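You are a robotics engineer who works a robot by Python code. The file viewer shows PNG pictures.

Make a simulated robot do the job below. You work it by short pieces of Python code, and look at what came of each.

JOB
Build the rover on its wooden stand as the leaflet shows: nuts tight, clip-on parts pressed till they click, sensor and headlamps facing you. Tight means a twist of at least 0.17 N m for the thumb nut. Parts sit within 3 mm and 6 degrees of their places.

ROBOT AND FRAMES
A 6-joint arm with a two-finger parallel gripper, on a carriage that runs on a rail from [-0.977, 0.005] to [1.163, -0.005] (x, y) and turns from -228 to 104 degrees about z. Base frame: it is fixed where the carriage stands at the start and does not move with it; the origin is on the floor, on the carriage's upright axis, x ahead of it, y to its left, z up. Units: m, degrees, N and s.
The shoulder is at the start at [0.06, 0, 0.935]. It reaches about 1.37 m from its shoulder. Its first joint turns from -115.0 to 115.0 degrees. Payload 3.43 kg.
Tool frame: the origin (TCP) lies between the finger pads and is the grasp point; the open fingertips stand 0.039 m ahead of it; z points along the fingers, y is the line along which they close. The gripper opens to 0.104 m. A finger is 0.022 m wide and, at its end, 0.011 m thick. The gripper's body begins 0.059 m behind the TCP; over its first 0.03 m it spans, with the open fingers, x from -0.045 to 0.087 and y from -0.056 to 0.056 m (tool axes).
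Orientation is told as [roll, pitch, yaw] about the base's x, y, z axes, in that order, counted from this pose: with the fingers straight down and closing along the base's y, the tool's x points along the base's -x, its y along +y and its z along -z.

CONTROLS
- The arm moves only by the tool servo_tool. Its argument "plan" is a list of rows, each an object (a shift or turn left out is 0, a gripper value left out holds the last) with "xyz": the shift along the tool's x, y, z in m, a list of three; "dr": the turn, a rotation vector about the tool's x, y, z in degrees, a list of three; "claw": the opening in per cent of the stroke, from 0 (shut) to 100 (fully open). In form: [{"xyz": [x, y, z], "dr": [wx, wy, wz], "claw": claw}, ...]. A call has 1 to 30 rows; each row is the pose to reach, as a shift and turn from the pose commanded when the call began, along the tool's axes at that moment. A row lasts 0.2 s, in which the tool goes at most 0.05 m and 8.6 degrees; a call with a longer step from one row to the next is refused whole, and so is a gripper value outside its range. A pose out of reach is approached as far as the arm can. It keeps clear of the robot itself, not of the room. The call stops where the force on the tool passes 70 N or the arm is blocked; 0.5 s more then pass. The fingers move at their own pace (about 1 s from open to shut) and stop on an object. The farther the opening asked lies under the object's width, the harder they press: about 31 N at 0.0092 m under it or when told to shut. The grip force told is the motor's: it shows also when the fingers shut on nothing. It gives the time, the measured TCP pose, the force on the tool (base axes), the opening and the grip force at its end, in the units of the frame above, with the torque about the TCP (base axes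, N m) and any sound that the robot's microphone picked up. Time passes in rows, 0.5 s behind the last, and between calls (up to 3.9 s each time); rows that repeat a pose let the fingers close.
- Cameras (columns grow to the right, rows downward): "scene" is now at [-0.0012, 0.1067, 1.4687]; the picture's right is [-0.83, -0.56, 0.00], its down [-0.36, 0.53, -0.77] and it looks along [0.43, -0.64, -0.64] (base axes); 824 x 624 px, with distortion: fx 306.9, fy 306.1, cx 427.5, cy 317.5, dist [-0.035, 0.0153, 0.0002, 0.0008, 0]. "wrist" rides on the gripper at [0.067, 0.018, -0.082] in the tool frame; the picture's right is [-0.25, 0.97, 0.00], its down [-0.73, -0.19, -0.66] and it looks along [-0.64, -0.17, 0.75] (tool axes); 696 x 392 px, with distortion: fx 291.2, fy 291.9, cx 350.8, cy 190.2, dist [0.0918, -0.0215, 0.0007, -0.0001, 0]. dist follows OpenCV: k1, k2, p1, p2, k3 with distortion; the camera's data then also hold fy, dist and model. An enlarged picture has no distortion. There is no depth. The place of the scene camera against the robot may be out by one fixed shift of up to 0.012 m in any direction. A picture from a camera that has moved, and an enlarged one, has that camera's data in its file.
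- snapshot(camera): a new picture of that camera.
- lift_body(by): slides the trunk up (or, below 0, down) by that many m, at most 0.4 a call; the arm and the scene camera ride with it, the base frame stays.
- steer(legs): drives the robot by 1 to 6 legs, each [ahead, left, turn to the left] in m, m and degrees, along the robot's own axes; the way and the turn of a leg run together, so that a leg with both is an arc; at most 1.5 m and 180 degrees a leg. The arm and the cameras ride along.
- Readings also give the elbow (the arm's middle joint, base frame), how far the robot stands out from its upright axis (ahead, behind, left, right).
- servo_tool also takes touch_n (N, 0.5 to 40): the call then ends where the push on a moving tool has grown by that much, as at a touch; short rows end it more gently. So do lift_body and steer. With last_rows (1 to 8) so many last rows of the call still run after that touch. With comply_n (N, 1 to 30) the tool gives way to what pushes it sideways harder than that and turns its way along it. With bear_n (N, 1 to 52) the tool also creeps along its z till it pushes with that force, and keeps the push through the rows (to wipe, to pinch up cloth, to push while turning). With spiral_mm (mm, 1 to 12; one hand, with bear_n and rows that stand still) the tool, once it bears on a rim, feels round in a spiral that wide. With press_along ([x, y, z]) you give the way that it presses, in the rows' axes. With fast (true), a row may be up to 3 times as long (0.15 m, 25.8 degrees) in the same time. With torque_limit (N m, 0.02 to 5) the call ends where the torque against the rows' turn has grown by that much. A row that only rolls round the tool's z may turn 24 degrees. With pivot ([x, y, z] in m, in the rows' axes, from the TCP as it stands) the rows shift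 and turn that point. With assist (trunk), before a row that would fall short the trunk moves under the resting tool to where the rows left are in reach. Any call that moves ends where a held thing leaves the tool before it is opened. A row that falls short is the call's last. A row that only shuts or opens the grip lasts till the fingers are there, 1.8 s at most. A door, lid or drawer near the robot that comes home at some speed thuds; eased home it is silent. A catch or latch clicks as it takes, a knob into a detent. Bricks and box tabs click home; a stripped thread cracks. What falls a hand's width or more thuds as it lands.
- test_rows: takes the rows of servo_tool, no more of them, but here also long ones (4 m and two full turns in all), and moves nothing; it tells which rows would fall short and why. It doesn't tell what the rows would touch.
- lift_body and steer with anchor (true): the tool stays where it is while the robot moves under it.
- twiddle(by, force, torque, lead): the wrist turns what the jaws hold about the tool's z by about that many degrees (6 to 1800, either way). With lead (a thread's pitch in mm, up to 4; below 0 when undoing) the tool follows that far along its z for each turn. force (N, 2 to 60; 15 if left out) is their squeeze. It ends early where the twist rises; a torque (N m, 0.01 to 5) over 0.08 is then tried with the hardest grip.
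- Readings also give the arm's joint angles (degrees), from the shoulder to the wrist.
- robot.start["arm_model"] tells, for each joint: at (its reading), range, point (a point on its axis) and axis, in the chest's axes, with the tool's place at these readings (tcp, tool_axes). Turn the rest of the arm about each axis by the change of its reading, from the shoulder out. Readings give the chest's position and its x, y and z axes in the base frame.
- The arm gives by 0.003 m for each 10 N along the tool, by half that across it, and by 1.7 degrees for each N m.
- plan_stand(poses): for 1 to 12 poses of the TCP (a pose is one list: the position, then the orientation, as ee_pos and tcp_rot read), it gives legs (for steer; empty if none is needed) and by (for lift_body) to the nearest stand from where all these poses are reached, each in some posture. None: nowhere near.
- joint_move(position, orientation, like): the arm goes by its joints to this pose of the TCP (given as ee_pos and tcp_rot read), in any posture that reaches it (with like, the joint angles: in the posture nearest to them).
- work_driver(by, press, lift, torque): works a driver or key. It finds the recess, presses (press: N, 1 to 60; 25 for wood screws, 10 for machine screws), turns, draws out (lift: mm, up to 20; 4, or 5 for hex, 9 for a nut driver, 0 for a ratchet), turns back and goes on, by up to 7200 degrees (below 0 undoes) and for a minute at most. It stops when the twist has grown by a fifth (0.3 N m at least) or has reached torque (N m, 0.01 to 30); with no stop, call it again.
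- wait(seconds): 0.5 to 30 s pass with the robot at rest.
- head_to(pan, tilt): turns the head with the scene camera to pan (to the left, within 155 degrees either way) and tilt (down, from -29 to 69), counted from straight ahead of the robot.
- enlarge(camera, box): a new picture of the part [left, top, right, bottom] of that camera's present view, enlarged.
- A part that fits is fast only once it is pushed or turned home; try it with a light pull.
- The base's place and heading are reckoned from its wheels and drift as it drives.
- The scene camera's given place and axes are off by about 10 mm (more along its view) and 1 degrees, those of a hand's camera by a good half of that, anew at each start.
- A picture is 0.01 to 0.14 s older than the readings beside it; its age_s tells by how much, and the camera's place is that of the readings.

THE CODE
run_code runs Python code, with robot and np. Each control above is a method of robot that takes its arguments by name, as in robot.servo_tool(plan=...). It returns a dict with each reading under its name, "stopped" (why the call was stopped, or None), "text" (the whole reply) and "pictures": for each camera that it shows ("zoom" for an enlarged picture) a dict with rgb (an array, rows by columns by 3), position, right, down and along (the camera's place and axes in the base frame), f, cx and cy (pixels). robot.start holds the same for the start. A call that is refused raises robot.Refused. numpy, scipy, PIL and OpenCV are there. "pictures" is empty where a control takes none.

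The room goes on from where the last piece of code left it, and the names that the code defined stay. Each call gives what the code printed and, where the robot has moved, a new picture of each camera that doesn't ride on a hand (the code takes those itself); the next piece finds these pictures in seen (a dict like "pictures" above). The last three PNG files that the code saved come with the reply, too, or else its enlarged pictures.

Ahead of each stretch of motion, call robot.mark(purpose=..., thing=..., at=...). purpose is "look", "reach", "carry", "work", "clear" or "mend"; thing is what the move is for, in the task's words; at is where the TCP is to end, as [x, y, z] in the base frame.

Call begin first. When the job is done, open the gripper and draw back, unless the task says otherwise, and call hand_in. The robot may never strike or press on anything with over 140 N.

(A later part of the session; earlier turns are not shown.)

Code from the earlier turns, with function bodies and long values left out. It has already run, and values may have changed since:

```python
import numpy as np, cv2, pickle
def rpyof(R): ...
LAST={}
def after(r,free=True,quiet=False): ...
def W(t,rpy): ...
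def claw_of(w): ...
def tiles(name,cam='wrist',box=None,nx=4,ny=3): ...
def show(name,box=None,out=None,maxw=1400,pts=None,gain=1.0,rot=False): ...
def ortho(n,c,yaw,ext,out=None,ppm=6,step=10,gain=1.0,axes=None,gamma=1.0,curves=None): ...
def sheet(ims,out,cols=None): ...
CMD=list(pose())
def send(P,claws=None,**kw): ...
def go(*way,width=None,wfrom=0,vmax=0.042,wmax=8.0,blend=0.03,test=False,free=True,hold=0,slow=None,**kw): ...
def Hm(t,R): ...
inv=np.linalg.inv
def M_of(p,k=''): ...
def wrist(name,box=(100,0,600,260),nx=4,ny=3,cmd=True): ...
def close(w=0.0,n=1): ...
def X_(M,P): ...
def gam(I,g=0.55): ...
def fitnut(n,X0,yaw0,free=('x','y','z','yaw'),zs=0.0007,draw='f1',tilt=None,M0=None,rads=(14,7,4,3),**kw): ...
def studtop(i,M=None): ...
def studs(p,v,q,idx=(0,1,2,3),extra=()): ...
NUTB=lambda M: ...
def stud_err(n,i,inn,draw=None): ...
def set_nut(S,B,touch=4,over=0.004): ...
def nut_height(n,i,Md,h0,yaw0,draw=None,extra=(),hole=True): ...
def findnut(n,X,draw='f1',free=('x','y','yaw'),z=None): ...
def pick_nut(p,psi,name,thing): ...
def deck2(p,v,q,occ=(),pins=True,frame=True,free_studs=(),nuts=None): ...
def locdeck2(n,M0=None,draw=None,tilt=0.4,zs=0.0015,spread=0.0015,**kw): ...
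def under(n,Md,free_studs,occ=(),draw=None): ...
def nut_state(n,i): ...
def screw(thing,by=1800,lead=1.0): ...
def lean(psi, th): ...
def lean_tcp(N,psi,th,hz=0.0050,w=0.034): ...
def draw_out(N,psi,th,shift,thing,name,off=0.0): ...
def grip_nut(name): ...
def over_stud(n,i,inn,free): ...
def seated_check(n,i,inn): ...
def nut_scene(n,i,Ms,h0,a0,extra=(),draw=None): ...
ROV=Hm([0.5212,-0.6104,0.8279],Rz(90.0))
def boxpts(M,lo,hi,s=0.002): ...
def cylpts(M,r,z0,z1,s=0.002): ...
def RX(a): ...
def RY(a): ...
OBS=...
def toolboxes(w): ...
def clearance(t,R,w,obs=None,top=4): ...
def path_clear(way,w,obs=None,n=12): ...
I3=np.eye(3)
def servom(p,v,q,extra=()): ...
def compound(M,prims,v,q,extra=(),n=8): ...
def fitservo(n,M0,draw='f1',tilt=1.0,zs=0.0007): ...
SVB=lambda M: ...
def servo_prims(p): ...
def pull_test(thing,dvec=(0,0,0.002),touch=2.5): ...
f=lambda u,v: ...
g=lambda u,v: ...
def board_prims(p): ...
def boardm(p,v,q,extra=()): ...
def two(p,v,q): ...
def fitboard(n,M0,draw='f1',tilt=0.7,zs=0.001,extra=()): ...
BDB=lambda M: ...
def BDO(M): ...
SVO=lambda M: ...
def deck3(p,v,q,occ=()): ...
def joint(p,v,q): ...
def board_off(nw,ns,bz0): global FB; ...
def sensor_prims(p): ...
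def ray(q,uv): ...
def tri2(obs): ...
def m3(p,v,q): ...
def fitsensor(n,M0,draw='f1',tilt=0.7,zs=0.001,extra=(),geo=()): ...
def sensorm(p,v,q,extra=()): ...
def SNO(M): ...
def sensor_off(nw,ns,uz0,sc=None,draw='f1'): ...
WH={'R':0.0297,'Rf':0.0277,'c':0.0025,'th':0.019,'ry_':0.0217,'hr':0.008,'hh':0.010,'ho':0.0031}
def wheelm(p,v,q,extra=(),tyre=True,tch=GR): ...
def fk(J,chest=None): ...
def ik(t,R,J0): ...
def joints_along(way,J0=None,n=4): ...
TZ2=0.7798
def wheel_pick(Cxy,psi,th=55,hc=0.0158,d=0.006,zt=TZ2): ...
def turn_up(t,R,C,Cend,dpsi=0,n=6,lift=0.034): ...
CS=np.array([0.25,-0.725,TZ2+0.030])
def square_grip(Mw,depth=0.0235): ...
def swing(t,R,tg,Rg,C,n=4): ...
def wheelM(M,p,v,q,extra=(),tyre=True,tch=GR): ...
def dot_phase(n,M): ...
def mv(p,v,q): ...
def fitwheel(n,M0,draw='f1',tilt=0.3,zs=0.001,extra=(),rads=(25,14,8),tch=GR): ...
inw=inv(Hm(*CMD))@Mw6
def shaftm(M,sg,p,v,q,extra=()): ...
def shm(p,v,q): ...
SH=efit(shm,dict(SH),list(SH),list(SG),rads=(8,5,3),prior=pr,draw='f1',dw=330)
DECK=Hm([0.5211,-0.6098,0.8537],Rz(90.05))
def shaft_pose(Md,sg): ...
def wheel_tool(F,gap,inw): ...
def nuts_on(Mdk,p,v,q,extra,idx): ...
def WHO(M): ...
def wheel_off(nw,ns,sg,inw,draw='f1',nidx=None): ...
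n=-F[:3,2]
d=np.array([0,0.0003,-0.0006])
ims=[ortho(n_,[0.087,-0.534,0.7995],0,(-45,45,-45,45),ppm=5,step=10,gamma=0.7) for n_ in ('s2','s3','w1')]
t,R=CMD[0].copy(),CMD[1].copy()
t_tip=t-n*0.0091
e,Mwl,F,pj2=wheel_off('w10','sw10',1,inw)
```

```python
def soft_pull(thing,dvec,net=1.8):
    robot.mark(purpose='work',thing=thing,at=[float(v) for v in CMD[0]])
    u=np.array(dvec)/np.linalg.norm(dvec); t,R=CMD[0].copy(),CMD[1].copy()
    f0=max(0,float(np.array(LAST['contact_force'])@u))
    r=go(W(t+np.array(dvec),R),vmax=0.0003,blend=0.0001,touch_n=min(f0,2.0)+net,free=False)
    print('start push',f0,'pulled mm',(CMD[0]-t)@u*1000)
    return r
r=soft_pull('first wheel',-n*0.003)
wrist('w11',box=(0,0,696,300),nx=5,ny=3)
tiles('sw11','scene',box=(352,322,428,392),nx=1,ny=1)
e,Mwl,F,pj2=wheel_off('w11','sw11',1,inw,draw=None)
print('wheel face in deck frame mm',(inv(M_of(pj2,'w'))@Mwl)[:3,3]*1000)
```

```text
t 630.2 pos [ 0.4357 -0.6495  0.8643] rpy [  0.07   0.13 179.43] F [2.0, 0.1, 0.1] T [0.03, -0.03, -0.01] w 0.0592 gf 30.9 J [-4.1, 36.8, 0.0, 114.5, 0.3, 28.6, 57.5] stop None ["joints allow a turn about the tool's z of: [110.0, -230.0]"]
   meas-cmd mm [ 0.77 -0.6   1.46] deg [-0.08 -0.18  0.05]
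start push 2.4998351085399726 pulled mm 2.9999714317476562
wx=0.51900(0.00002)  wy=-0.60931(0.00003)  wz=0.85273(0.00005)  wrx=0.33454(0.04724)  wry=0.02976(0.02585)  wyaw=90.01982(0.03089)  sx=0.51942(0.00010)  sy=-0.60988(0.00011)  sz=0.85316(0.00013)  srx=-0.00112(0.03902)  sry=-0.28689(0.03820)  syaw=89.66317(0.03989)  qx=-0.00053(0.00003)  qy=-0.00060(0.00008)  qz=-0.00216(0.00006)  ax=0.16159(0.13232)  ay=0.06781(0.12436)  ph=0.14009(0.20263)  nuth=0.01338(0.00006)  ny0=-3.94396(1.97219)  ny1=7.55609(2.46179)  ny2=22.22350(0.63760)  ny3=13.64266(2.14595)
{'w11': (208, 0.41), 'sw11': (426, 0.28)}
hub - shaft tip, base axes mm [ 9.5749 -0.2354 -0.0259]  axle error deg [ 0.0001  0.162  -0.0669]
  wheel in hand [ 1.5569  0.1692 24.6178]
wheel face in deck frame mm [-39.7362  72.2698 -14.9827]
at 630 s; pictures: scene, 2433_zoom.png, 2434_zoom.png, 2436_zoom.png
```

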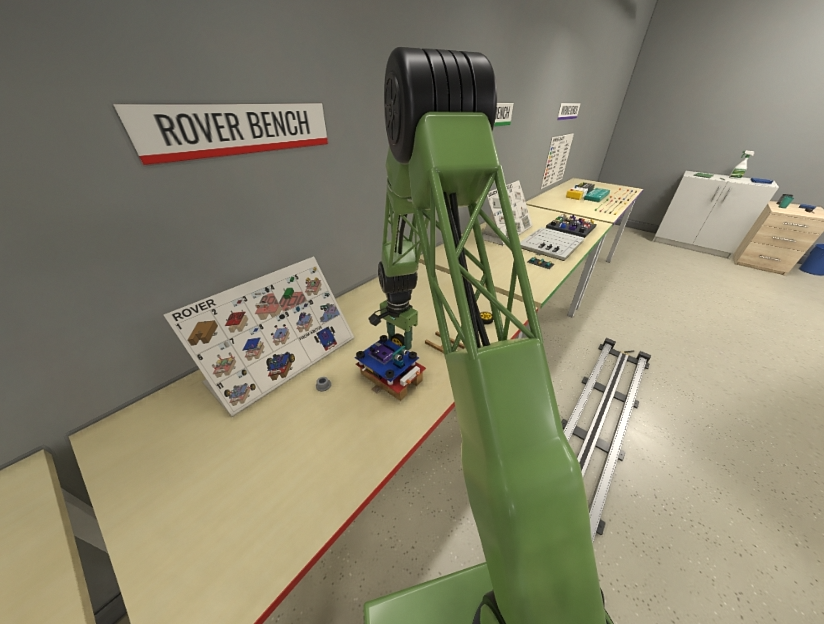

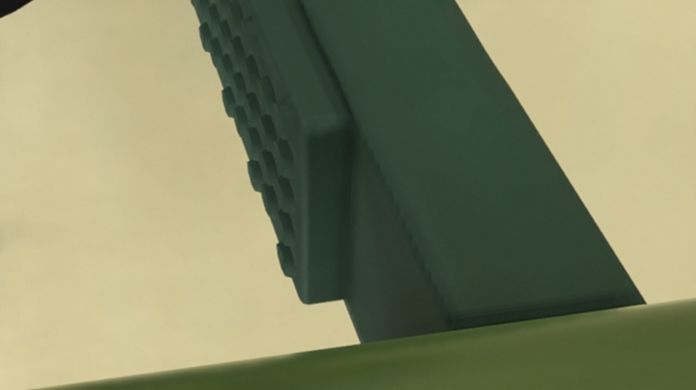

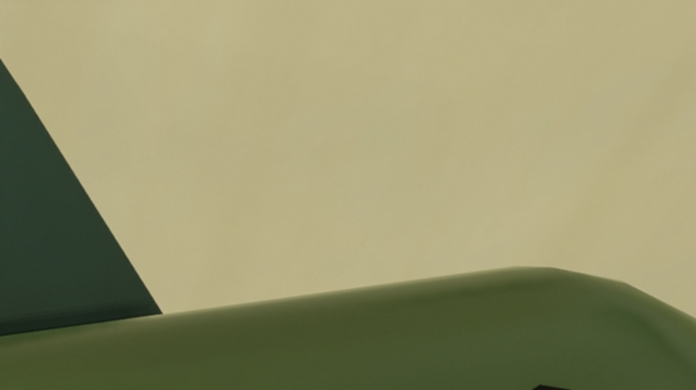

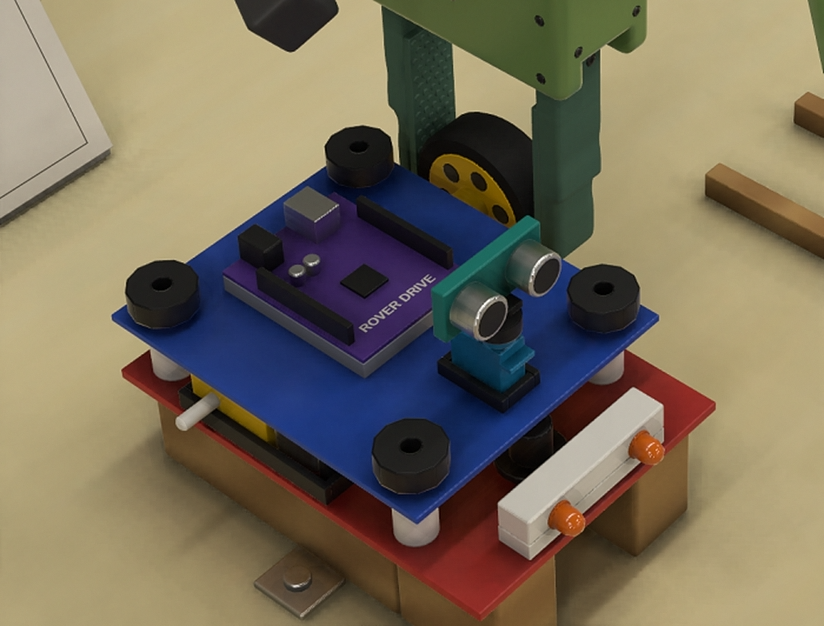

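```python
robot.mark(purpose='clear',thing='first wheel',at=[float(v) for v in CMD[0]+[-0.035,0,0.012]])
after(send([tuple(CMD)],[claw_of(0.074)]),False)
C2=np.array([0.086,-0.536,TZ2+0.010]); t2,R2=wheel_pick(C2,-45)
way=[W(CMD[0]+[-0.035,0,0.012],CMD[1]),W([0.29,-0.635,0.90],lean(-115,-12)),W([0.17,-0.60,0.875],lean(-58,-46)),W(t2-R2[:,2]*0.03+[0,0,0.02],R2)]
OBS['wheelL']=cylpts(ROV@Hm([-0.040,0,0.011],RX(-90)),0.030,0.071,0.093); OBS['H']=boxpts(np.eye(4),(0.25,-0.64,0.779),(0.37,-0.48,0.795),0.01)
print(path_clear(way,0.074)); joints_along(way)
robot.mark(purpose='reach',thing='second wheel',at=[float(v) for v in t2])
r=go(*way,blend=0.015)
wrist('x1',box=(150,0,550,280),nx=3,ny=3); show('x1',out='a',maxw=1000)
Mw,pw=fitwheel('x1',Hm([0.086,-0.536,0.7993],I3),rads=(40,25,14,8)); print(Mw[:3,3])
```

```text
t 630.8 pos [ 0.4346 -0.6481  0.8636] rpy [  0.07   0.13 179.32] F [1.2, 0.5, 0.3] T [-0.01, 0.01, 0.02] w 0.0737 gf 0.1 J [-4.0, 36.8, 0.0, 114.5, 0.3, 28.6, 57.4] stop None ['mean force: [0.96, 0.18, -0.12]', "joints allow a turn about the tool's z of: [110.0, -230.0]"]
[(5.4, 'wheelL', 'finger+1'), (23.7, 'wheelL', 'finger+1'), (49.9, 'H', 'finger+1'), (63.5, 'H', 'body')]
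[ 0.4   -0.649  0.875] [ -2.  37.   0. 112.  -0.  31.  56.] 0.0
[ 0.29  -0.635  0.9  ] [  4.  41.   0.  97.  -4.  53. -14.] 0.0
[ 0.17  -0.6    0.875] [  3.  50.   0.  90. -48.  67. -42.] 0.0
[ 0.119 -0.569  0.848] [  5.  52.   0.  95. -67.  63. -39.] 0.0
t 635.5 pos [ 0.1184 -0.5681  0.8485] rpy [ -0.05  54.79 -44.81] F [0.0, 0.3, -0.4] T [0.02, 0.03, 0.02] w 0.0737 gf 0.0 J [5.1, 51.6, 0.0, 94.5, -66.6, 62.8, -38.8] stop None ["joints allow a turn about the tool's z of: [210.0, -130.0]"]
   meas-cmd mm [-0.15  0.5   0.71] deg [-0.16 -0.13  0.23]
a scale 0.6361 box (0, 0, 1572, 1112) (1112, 1572, 3)
dx=-0.00176(0.00003)  dy=0.00318(0.00003)  dz=0.00041(0.00007)  ax=0.26901(0.07313)  ay=0.20891(0.06752)  ph=8.19232(0.08290)
{'x1': (222, 0.18)}
[ 0.0842 -0.5328  0.7997]
at 635 s; pictures: scene, a.png, f1.png
```

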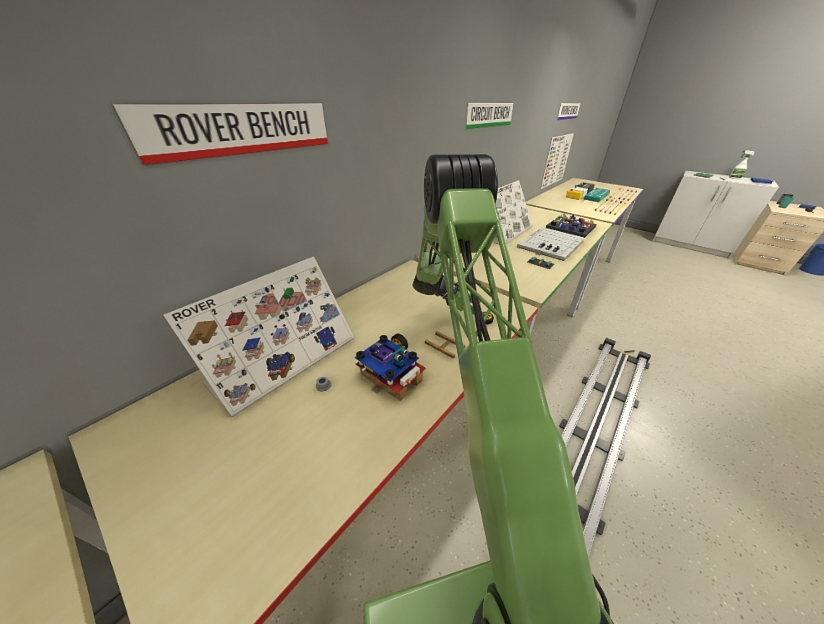

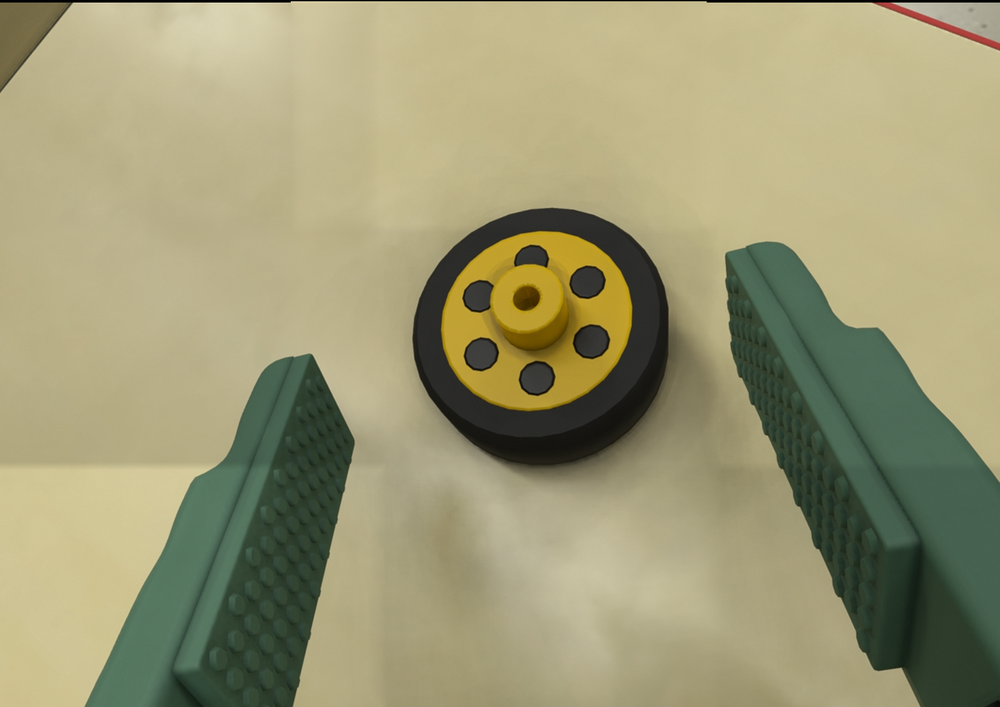

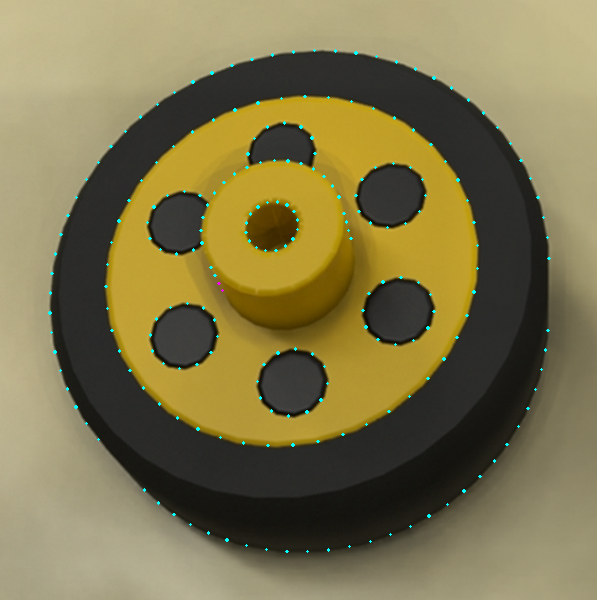

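```python
import inspect
print(CMD[0], rpyof(CMD[1]))
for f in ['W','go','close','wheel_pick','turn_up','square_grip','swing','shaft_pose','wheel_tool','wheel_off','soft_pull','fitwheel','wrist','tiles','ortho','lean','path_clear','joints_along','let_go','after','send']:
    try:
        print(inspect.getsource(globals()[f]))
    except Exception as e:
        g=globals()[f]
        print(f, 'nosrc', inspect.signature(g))
print(Mw)
```

```text
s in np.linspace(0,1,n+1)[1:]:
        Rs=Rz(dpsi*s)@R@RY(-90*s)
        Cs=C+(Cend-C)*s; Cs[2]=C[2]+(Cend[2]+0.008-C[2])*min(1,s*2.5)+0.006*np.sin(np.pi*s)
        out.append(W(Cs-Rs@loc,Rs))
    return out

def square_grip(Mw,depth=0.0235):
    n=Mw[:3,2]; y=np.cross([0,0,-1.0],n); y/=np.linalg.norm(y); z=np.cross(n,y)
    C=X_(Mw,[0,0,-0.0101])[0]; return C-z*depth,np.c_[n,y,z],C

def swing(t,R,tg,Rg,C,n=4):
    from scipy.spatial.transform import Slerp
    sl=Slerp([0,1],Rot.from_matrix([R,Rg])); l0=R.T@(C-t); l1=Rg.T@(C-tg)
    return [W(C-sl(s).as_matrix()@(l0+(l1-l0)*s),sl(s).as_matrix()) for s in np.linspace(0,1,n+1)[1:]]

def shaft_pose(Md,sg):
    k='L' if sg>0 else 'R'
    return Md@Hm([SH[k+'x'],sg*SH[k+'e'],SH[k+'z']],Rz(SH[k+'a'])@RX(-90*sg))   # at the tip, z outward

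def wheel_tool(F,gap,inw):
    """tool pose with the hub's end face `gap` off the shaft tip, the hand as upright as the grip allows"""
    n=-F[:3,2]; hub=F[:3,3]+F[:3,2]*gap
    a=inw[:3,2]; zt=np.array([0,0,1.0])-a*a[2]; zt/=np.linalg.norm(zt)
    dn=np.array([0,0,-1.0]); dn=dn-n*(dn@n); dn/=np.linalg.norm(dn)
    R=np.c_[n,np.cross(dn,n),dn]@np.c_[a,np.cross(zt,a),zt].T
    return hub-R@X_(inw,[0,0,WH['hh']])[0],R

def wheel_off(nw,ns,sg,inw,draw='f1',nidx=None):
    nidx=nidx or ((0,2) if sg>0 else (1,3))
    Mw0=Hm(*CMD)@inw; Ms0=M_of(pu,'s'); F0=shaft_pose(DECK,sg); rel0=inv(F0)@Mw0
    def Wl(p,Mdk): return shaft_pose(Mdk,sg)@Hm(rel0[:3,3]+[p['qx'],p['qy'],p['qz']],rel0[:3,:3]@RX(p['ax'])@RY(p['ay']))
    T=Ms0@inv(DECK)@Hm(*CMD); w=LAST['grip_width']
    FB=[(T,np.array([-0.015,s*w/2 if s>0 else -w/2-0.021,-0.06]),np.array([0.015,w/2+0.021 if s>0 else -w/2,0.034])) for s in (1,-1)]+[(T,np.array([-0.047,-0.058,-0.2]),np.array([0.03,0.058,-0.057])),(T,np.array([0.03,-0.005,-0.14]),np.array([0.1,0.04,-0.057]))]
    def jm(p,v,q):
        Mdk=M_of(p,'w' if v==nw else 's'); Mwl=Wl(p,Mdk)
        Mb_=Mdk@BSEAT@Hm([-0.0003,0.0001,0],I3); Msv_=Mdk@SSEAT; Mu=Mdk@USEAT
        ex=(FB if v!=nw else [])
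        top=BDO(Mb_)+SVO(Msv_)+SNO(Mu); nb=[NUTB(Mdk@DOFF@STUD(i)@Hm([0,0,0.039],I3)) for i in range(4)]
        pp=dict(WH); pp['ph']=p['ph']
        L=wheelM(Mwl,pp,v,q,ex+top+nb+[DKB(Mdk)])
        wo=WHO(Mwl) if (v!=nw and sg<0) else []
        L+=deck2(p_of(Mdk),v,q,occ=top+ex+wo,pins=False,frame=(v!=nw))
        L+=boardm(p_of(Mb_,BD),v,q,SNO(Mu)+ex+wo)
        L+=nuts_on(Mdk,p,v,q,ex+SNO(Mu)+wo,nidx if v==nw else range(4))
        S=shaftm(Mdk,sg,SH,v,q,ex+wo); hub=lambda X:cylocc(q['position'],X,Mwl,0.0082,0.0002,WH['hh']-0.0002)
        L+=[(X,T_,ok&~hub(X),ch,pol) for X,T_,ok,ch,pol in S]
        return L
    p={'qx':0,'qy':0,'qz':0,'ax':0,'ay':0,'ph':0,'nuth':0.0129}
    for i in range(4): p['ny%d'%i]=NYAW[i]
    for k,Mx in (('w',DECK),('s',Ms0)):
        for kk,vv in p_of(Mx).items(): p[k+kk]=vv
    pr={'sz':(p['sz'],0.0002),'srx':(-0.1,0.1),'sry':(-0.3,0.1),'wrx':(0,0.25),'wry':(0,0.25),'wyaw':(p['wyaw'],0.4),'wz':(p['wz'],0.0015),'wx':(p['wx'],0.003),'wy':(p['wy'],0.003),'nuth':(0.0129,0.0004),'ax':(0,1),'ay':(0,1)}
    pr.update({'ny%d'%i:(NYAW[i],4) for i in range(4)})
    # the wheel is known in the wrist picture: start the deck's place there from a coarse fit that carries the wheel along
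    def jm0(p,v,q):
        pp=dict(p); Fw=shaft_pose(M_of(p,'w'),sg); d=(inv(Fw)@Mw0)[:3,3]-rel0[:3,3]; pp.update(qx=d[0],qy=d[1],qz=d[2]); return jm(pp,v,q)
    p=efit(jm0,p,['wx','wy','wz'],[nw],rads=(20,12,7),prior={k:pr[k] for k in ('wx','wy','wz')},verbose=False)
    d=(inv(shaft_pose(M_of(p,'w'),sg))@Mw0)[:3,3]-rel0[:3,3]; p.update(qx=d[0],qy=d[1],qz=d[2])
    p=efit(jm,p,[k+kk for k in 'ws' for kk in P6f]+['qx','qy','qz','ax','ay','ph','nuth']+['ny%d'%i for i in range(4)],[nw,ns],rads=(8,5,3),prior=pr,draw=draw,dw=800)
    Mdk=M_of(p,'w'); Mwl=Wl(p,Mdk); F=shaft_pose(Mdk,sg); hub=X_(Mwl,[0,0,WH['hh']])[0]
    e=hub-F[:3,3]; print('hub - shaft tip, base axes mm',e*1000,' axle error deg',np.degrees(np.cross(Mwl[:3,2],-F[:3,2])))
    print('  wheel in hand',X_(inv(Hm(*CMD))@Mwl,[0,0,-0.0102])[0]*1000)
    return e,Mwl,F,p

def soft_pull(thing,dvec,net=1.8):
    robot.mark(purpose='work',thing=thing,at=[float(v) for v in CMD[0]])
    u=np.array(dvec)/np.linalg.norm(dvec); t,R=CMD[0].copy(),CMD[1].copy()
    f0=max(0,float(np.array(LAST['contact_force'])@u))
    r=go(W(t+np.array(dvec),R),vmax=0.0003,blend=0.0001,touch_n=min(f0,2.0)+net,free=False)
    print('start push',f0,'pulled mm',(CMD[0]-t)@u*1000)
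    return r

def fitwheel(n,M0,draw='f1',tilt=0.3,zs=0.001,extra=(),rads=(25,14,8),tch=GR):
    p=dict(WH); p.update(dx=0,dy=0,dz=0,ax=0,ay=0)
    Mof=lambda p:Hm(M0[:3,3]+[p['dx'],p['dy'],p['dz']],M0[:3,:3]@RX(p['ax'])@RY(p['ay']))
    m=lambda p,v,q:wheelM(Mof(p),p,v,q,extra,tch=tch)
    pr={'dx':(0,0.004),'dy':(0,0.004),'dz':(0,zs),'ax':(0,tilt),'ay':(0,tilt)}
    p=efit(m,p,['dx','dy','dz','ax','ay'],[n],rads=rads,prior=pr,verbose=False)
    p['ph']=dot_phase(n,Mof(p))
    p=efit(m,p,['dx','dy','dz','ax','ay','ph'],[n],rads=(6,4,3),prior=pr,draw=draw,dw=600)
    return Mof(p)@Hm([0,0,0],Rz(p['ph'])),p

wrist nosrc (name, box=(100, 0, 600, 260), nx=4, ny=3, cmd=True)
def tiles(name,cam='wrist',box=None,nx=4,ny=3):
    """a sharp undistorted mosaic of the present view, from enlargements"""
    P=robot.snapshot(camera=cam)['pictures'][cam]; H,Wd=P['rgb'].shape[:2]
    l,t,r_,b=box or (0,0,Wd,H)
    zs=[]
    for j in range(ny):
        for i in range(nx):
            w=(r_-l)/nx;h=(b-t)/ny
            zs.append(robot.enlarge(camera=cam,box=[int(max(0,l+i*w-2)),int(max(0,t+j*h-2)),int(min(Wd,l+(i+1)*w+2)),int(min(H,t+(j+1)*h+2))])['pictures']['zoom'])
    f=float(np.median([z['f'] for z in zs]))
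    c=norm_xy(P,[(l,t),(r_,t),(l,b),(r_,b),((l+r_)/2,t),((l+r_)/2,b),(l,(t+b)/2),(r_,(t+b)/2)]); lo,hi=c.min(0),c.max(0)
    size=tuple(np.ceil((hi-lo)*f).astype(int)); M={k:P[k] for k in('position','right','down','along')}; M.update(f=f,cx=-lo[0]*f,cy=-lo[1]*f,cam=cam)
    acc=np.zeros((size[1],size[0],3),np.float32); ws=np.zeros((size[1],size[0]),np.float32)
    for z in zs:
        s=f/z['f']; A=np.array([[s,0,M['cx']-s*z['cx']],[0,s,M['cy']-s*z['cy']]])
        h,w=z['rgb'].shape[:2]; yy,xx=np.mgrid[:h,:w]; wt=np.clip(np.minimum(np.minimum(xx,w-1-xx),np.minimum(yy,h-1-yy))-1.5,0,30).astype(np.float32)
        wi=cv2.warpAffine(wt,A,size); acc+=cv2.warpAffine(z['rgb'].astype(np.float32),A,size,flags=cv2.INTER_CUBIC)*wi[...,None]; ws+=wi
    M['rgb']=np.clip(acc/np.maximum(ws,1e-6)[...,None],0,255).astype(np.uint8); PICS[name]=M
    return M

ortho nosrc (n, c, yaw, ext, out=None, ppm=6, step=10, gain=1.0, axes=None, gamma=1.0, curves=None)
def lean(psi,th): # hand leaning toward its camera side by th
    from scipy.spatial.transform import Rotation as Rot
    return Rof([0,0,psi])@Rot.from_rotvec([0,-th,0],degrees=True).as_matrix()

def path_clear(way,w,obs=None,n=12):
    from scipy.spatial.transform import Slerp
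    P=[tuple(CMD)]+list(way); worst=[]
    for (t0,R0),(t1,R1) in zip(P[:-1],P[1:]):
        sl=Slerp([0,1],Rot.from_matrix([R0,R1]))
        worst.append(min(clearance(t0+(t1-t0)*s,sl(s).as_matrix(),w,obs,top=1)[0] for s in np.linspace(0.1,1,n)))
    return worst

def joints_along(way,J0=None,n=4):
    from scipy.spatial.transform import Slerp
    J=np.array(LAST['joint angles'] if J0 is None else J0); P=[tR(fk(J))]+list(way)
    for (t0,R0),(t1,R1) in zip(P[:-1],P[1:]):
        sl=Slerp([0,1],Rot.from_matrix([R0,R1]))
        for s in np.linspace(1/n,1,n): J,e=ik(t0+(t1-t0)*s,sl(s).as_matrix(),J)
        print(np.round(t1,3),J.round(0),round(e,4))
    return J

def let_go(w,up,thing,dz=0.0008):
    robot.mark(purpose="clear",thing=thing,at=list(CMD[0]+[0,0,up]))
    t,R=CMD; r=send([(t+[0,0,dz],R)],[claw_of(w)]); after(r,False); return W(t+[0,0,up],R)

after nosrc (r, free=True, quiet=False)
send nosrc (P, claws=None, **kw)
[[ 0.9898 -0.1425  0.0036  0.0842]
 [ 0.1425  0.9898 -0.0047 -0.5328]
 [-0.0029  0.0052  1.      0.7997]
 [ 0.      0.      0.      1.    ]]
at 635 s; pictures: none, as the robot has not moved
```

```python
print(CMD[0], rpyof(CMD[1]))
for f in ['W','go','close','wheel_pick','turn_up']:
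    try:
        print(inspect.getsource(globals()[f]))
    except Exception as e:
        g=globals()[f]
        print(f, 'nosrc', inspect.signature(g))
print(WH, SH, CS)
t2,R2=wheel_pick(Mw[:2,3],-45,0.7800)
print(t2, rpyof(R2), R2[:,2])
print({k:v for k,v in LAST.items() if k not in ('pictures','text')})
```

```text
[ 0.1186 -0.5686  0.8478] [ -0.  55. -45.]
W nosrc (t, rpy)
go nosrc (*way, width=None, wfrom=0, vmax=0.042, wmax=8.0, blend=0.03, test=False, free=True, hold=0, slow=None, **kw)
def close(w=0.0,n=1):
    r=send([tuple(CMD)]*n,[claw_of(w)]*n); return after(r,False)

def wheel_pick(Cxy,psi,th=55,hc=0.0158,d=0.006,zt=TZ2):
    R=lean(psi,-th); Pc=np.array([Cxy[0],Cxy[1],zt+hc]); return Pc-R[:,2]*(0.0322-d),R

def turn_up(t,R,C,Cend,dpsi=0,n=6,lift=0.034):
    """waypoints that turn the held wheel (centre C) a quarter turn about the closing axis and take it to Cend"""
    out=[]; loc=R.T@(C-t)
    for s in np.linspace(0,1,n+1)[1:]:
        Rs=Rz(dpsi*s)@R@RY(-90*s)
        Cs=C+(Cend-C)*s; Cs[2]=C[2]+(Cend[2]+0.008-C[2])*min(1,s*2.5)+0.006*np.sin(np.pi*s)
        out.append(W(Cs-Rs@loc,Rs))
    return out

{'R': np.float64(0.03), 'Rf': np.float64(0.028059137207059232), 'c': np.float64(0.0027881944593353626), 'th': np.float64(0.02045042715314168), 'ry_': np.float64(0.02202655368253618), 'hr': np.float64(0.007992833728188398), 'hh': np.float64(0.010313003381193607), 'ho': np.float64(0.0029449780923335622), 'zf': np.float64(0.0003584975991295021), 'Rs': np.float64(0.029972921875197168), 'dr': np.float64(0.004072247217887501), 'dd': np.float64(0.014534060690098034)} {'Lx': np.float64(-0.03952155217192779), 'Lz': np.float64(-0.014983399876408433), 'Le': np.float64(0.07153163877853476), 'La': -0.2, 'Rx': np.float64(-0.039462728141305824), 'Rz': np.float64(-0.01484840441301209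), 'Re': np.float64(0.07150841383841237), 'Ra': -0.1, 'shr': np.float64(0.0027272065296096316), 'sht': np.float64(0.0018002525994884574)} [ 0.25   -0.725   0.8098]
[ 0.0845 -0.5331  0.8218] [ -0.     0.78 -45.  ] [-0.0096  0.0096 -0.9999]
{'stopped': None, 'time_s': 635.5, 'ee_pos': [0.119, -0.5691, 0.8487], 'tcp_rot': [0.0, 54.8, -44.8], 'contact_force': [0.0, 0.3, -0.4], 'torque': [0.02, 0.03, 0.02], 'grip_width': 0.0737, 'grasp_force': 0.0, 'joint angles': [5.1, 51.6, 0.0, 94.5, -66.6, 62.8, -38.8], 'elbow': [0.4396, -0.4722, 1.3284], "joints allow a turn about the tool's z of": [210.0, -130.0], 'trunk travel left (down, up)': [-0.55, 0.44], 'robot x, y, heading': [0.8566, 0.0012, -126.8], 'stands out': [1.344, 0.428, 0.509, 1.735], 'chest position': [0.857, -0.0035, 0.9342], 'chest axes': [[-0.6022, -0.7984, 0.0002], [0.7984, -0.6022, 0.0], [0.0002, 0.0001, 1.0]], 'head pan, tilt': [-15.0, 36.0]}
at 635 s; pictures: none, as the robot has not moved
```

```python
t2,R2=wheel_pick(Mw[:2,3],-45,zt=0.7800)
print(t2, rpyof(R2), R2[:,2], 'from', CMD[0], (t2-CMD[0])@R2)
robot.mark(purpose='reach',thing='second wheel',at=[float(v) for v in t2])
way=[W(t2-R2[:,2]*0.012+[0,0,0.006],R2),W(t2,R2)]
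r=go(*way,vmax=0.014,blend=0.005,width=0.070)
if not r['stopped']:
    r=close(0.0)
    wrist('x2',box=(190,0,520,260),nx=3,ny=2)
    Mw2,_=fitwheel('x2',Mw,tilt=0.7,rads=(14,8))
    inw=inv(Hm(*CMD))@Mw2
    print(Mw2, X_(inw,[0,0,-0.0101])[0]*1000, inw[:3,2])
```

```text
[ 0.0994 -0.548   0.8108] [  0.  55. -45.] [-0.5792  0.5792 -0.5736] from [ 0.1186 -0.5686  0.8478] [-0.0142  0.001   0.0442]
t 636.9 pos [ 0.0999 -0.5499  0.8125] rpy [  0.03  54.81 -44.8 ] F [-0.1, 0.1, 1.4] T [0.01, -0.03, -0.01] w 0.0695 gf 0.1 J [6.9, 53.9, 0.0, 94.9, -69.3, 60.9, -36.3] stop None ["joints allow a turn about the tool's z of: [200.0, -130.0]"]
   meas-cmd mm [ 0.53 -1.95  1.71] deg [-0.12 -0.15  0.17]
t 637.9 pos [ 0.0999 -0.55    0.8122] rpy [  0.03  54.8  -44.8 ] F [-0.2, 0.4, -0.2] T [0.01, 0.02, -0.02] w 0.0601 gf 30.8 J [6.9, 53.9, 0.0, 94.9, -69.3, 60.9, -36.3] stop None ['mean force: [-0.02, 0.06, -0.04]', "joints allow a turn about the tool's z of: [200.0, -130.0]"]
dx=-0.00034(0.00003)  dy=0.00048(0.00002)  dz=-0.00078(0.00006)  ax=0.07583(0.08888)  ay=-0.19050(0.08348)  ph=-0.26122(0.08919)
{'x2': (214, 0.22)}
[[ 0.9904 -0.138   0.0005  0.0839]
 [ 0.138   0.9904 -0.0065 -0.5323]
 [ 0.0004  0.0065  1.      0.7989]
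 [ 0.      0.      0.      1.    ]] [-5.3468  0.1433 30.7148] [ 0.8163 -0.0042 -0.5776]
at 638 s; pictures: scene, f1.png
```

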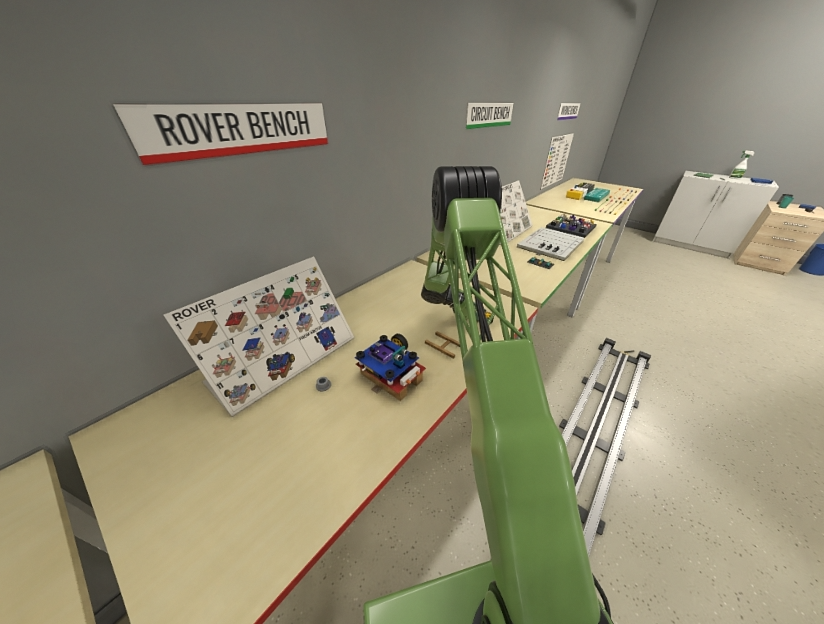

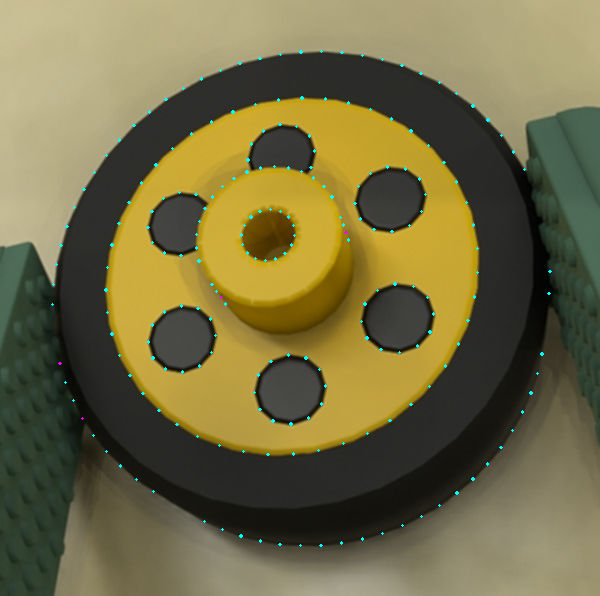

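```python
C=X_(Mw2,[0,0,-0.0101])[0]
wayB=turn_up(CMD[0],CMD[1],C,CS,dpsi=-5)
for t_,R_ in wayB: print(np.round(t_,4), np.round(rpyof(R_),1), 'wheel c', np.round(X_(Hm(t_,R_)@inw,[0,0,-0.0101])[0],4))
joints_along(wayB)
print(path_clear(wayB,0.06))
```

```text
[ 0.1224 -0.5757  0.8309] [  0.   40.  -45.8] wheel c [ 0.1116 -0.5644  0.8039]
[ 0.1447 -0.6025  0.8483] [ -0.   25.  -46.7] wheel c [ 0.1393 -0.5965  0.8182]
[ 0.1669 -0.6288  0.855 ] [ -0.   10.  -47.5] wheel c [ 0.1669 -0.6286  0.8238]
[ 0.1892 -0.6549  0.8531] [ -0.   -5.  -48.3] wheel c [ 0.1946 -0.6608  0.823 ]
[ 0.2121 -0.6812  0.8478] [ -0.  -20.  -49.2] wheel c [ 0.2223 -0.6929  0.8208]
[ 0.2358 -0.7082  0.8399] [ -0. -35. -50.] wheel c [ 0.25   -0.725   0.8178]
[ 0.122 -0.576  0.831] [  7.  50.   0.  94. -54.  52. -48.] 0.0
[ 0.145 -0.603  0.848] [  8.  48.   0.  93. -36.  47. -62.] 0.0
[ 0.167 -0.629  0.855] [  9.  46.   0.  92. -15.  43. -78.] 0.0
[ 0.189 -0.655  0.853] [ 11.  46.   0.  92.   7.  42. -95.] 0.0
[ 0.212 -0.681  0.848] [  12.   47.    0.   92.   29.   44. -112.] 0.0
[ 0.236 -0.708  0.84 ] [  13.   49.    0.   93.   49.   50. -126.] 0.0
[(52.3, 'H', 'body'), (65.9, 'H', 'body'), (55.5, 'H', 'finger+1'), (33.8, 'H', 'finger+1'), (23.9, 'H', 'finger+1'), (25.3, 'H', 'finger+1')]
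at 638 s; pictures: none, as the robot has not moved
```

```python
robot.mark(purpose='carry',thing='second wheel',at=[float(v) for v in wayB[-1][0]+[0,0,-0.010]])
r=go(*wayB,blend=0.006,wmax=7)
wrist('x3',box=(190,0,520,260),nx=3,ny=2)
Mw3,_=fitwheel('x3',Hm(*CMD)@inw,tilt=0.7,rads=(14,8))
inw3=inv(Hm(*CMD))@Mw3
print(Mw3, X_(inw3,[0,0,-0.0101])[0]*1000, inw3[:3,2], X_(Mw3,[0,0,-0.0101])[0])
```

```text
t 641.2 pos [ 0.2348 -0.71    0.8389] rpy [ -0.16 -34.99 -49.99] F [1.2, 0.4, -0.9] T [-0.05, 0.01, 0.01] w 0.0601 gf 30.9 J [12.7, 49.2, 0.0, 92.9, 49.0, 49.5, -126.3] stop None ["joints allow a turn about the tool's z of: [300.0, -40.0]"]
   meas-cmd mm [-0.94 -1.75 -1.03] deg [-0.07  0.11 -0.09]
dx=0.00002(0.00004)  dy=-0.00004(0.00005)  dz=0.00001(0.00003)  ax=0.30976(0.08533)  ay=0.19548(0.08374)  ph=-0.10519(0.09217)
{'x3': (216, 0.22)}
[[ 0.6124  0.4552 -0.6464  0.2435]
 [ 0.5098  0.3975  0.7629 -0.7173]
 [ 0.6042 -0.7967  0.0113  0.8179]
 [ 0.      0.      0.      1.    ]] [-5.3506  0.1427 30.7819] [ 0.8126 -0.0047 -0.5828] [ 0.25   -0.725   0.8177]
at 641 s; pictures: scene, f1.png
```

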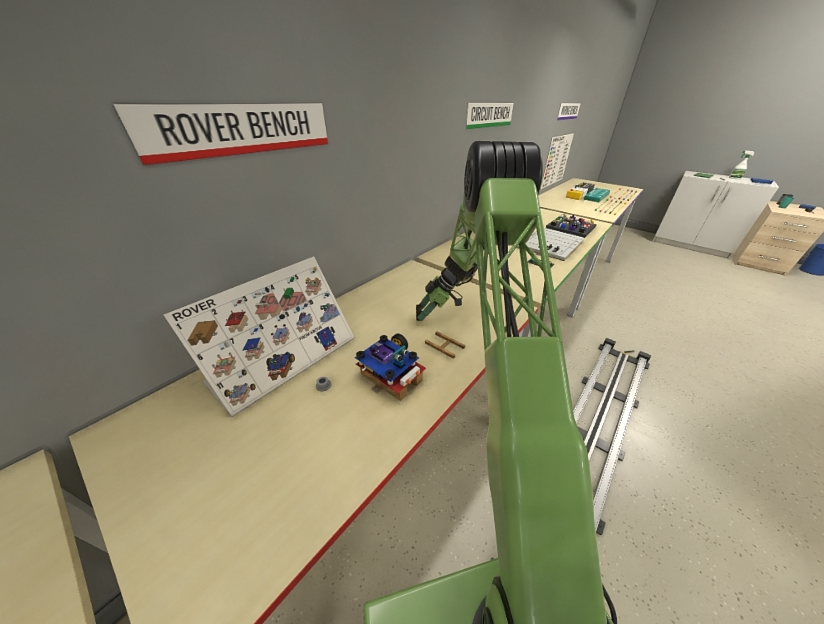

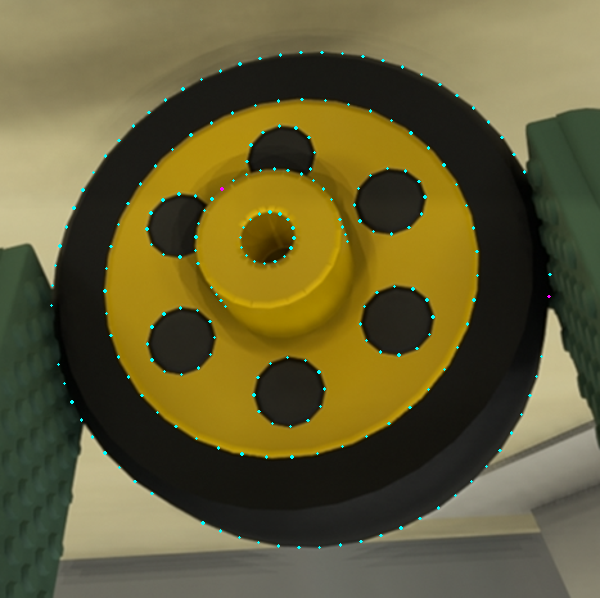

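```python
t,R=CMD[0].copy(),CMD[1].copy()
r=go(W(t+[0,0,-0.0115],R),vmax=0.003,touch_n=2.5,free=False)
print(r['stopped'], CMD[0]-t)
```

```text
t 642.8 pos [ 0.2363 -0.7094  0.8309] rpy [ -0.06 -35.02 -50.14] F [0.1, 0.0, 0.8] T [-0.03, 0.0, 0.02] w 0.0601 gf 31.0 J [12.7, 49.8, 0.0, 93.1, 49.5, 49.0, -127.0] stop stopped in row 5: the force on the tool changed by as much as was asked; the commanded pose now lies on the row's line, as far along as the tool got ["joints allow a turn about the tool's z of: [300.0, -40.0]", "stopped in row 5: the force on the tool changed by as much as was asked; the commanded pose now lies on the row's line, as far along as the tool got"]
   meas-cmd mm [ 0.57 -1.12  2.51] deg [-0.05  0.02 -0.17]
   cmd now [ 0.2358 -0.7082  0.8306]
stopped in row 5: the force on the tool changed by as much as was asked; the commanded pose now lies on the row's line, as far along as the tool got [ 0.      0.     -0.0093]
at 643 s; pictures: scene
```

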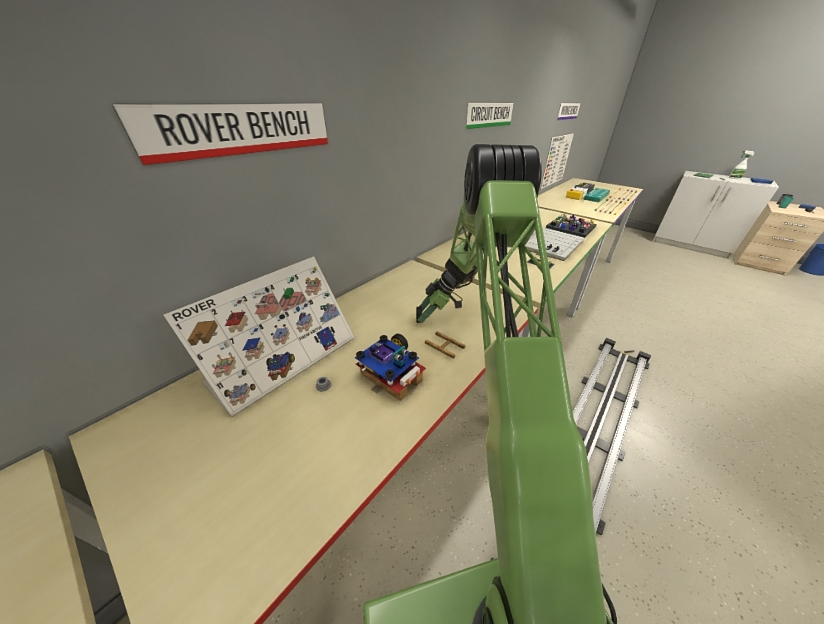

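```python
robot.mark(purpose='reach',thing='second wheel',at=[0.25,-0.725,0.834])
r=after(send([tuple(CMD)],[claw_of(0.072)]),False)
wrist('x4',box=(190,0,520,260),nx=3,ny=2)
Mw4,_=fitwheel('x4',Hm(*CMD)@inw3,tilt=5,zs=0.002,rads=(40,25,14,8))
print(Mw4, X_(Mw4,[0,0,-0.0101])[0], 'lean', np.degrees(np.arcsin(Mw4[2,2])))
tg,Rg,Cg=square_grip(Mw4)
wayS=swing(CMD[0],CMD[1],tg,Rg,Cg)
for t_,R_ in wayS: print(np.round(t_,4), np.round(rpyof(R_),1))
```

```text
t 643.3 pos [ 0.236  -0.709   0.8308] rpy [ -0.06 -35.03 -50.14] F [0.3, 0.3, -0.5] T [0.0, -0.02, 0.02] w 0.072 gf 0.0 J [12.8, 49.8, 0.0, 93.1, 49.5, 49.1, -127.1] stop None ['mean force: [-0.02, -0.3, 0.1]', "joints allow a turn about the tool's z of: [300.0, -40.0]"]
dx=-0.00013(0.00003)  dy=-0.00433(0.00005)  dz=0.00020(0.00003)  ax=4.83454(0.09656)  ay=2.69708(0.08737)  ph=-5.30686(0.07769)
{'x4': (226, 0.17)}
[[ 0.6041  0.4569 -0.6529  0.2434]
 [ 0.4305  0.5023  0.7499 -0.7217]
 [ 0.6706 -0.7341  0.1068  0.8087]
 [ 0.      0.      0.      1.    ]] [ 0.25   -0.7292  0.8076] lean 6.130211052564225
[ 0.2398 -0.7142  0.8333] [ -0.1 -24.7 -49.7]
[ 0.244  -0.7202  0.8342] [ -0.1 -14.4 -49.5]
[ 0.248  -0.7259  0.8334] [ -0.1  -4.2 -49.2]
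[ 0.2516 -0.7311  0.831 ] [  0.    6.1 -49. ]
at 643 s; pictures: scene, f1.png
```

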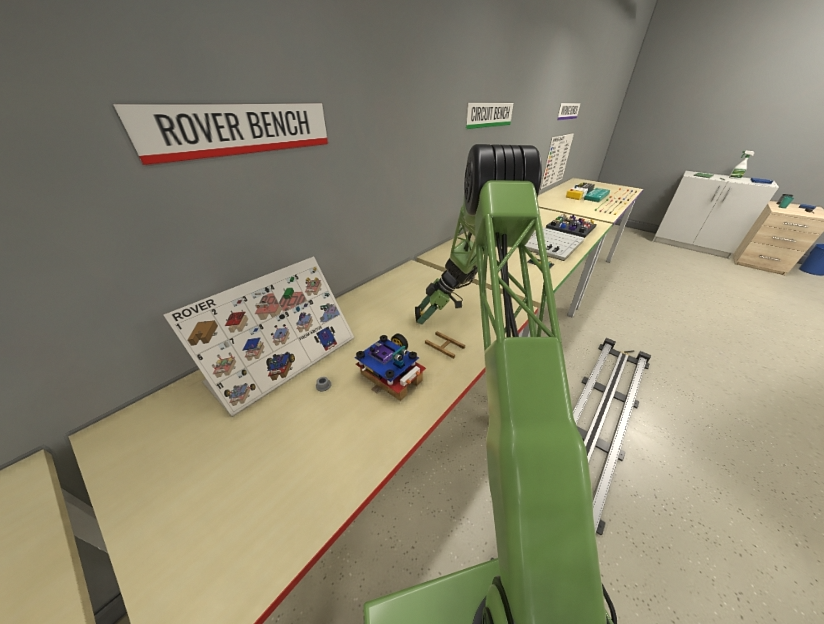

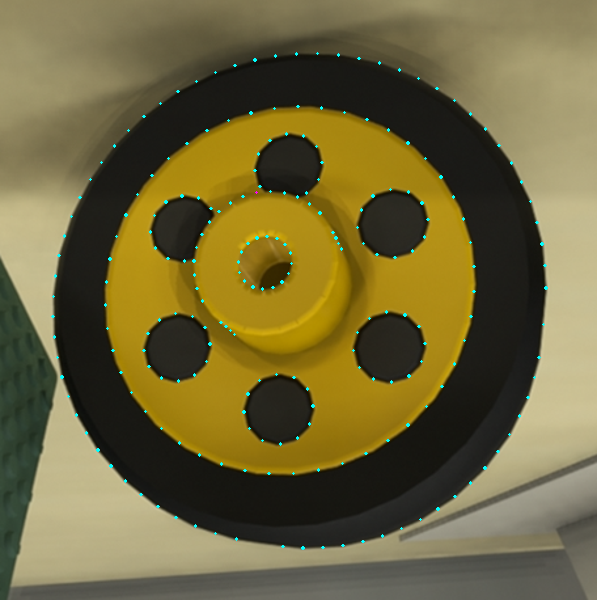

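```python
wrist('x5',box=(190,0,520,260),nx=3,ny=2)
Mw5,_=fitwheel('x5',Mw4,tilt=3,zs=0.002,rads=(40,25,14,8))
print(Mw5, X_(Mw5,[0,0,-0.0101])[0], 'lean', np.degrees(np.arcsin(Mw5[2,2])))
print('in hand', X_(inv(Hm(*CMD))@Mw5,[0,0,-0.0101])[0]*1000)
```

```text
dx=-0.00002(0.00004)  dy=0.00002(0.00005)  dz=0.00001(0.00003)  ax=-0.00838(0.09871)  ay=0.00009(0.08869)  ph=0.00457(0.08639)
{'x5': (224, 0.23)}
[[ 0.6042  0.457  -0.6528  0.2434]
 [ 0.4305  0.5022  0.75   -0.7216]
 [ 0.6706 -0.7341  0.1067  0.8087]
 [ 0.      0.      0.      1.    ]] [ 0.2499 -0.7292  0.8077] lean 6.12408639748189
in hand [-7.4921 -2.6026 33.204 ]
at 643 s; pictures: f1.png
```

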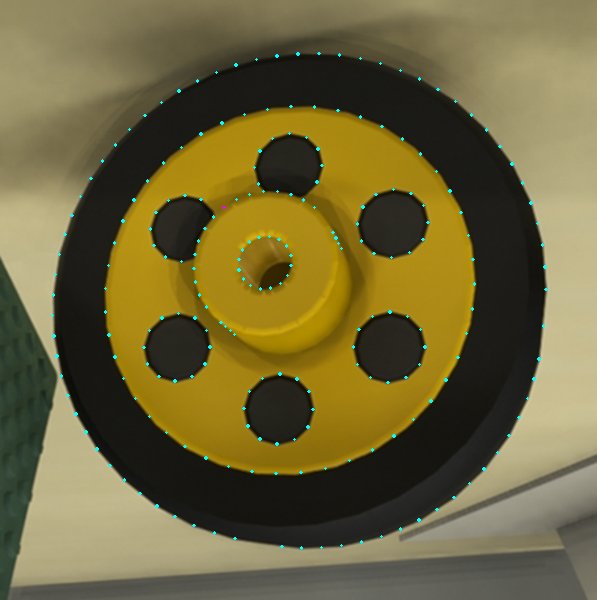

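```python
tg,Rg,Cg=square_grip(Mw5)
robot.mark(purpose='reach',thing='second wheel',at=[float(v) for v in tg])
r=go(*swing(CMD[0],CMD[1],tg,Rg,Cg),wmax=5,blend=0.002)
wrist('x6',box=(190,0,520,260),nx=3,ny=2)
Mw6,_=fitwheel('x6',Mw5,tilt=2,zs=0.002,rads=(40,25,14,8))
i6=inv(Hm(*CMD))@Mw6
print('in hand', X_(i6,[0,0,-0.0101])[0]*1000, i6[:3,2])
```

```text
t 645.8 pos [ 0.252  -0.7305  0.8332] rpy [  0.03   6.35 -48.9 ] F [-0.6, 0.1, 0.2] T [0.0, -0.01, 0.0] w 0.072 gf 0.1 J [1.5, 48.7, 0.0, 89.2, -8.9, 43.7, -73.1] stop None ["joints allow a turn about the tool's z of: [240.0, -100.0]"]
   meas-cmd mm [0.39 0.6  2.16] deg [0.19 0.13 0.06]
dx=-0.00100(0.00002)  dy=0.00010(0.00003)  dz=-0.00123(0.00006)  ax=0.36966(0.05993)  ay=0.42417(0.06333)  ph=-0.47026(0.14352)
{'x6': (195, 0.22)}
in hand [ 0.5916 -0.6999 24.8982] [ 1.      0.0011 -0.0098]
at 646 s; pictures: scene, f1.png
```

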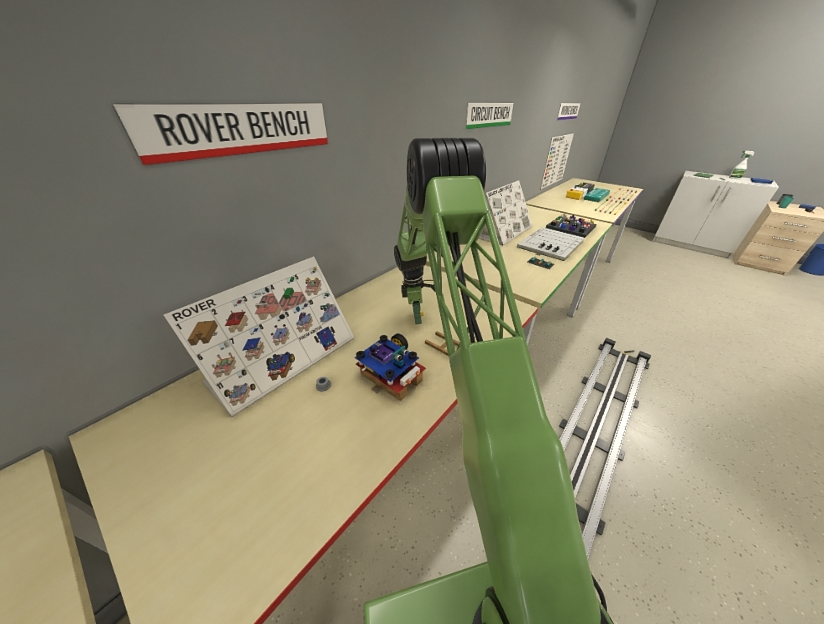

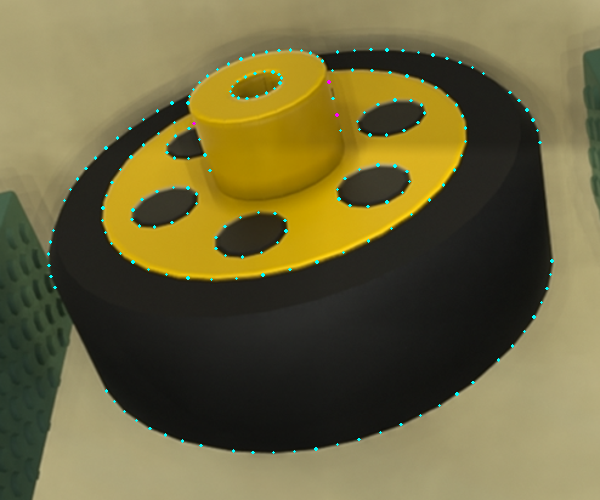

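```python
r=close(0.0)
wrist('x7',box=(190,0,520,260),nx=3,ny=2)
Mw7,_=fitwheel('x7',Mw6,tilt=2,zs=0.002,rads=(25,14,8))
inw=inv(Hm(*CMD))@Mw7
print('in hand', X_(inw,[0,0,-0.0101])[0]*1000, inw[:3,2])
FR=shaft_pose(DECK,-1)
tp,Rp=wheel_tool(FR,0.004,inw)
print(FR, tp, rpyof(Rp))
print(OBS.keys() if isinstance(OBS,dict) else [o[0] for o in OBS])
```

```text
t 646.8 pos [ 0.2521 -0.7314  0.8321] rpy [  0.1    6.41 -48.99] F [0.5, 0.0, 0.4] T [-0.01, 0.0, 0.0] w 0.0596 gf 30.6 J [1.5, 48.8, 0.0, 89.1, -8.9, 43.7, -73.0] stop None ['mean force: [-0.07, 0.1, 0.01]', "joints allow a turn about the tool's z of: [240.0, -100.0]"]
dx=0.00081(0.00002)  dy=0.00027(0.00003)  dz=0.00045(0.00007)  ax=-0.10892(0.06146)  ay=0.29086(0.06674)  ph=0.10892(0.14376)
{'x7': (188, 0.21)}
in hand [ 0.3157  0.0407 24.4331] [ 0.9999  0.0061 -0.0118]
[[ 0.0009 -0.      1.      0.5926]
 [ 1.      0.     -0.0009 -0.6492]
 [ 0.      1.      0.      0.8389]
 [ 0.      0.      0.      1.    ]] [ 0.6171 -0.6493  0.8633] [-0.0042 -0.6771  0.3012]
dict_keys(['chassis', 'deck', 'stand', 'shaftL', 'shaftR', 'nut0', 'nut1', 'nut2', 'nut3', 'board', 'sensor', 'wheelL', 'H'])
at 647 s; pictures: scene, f1.png
```

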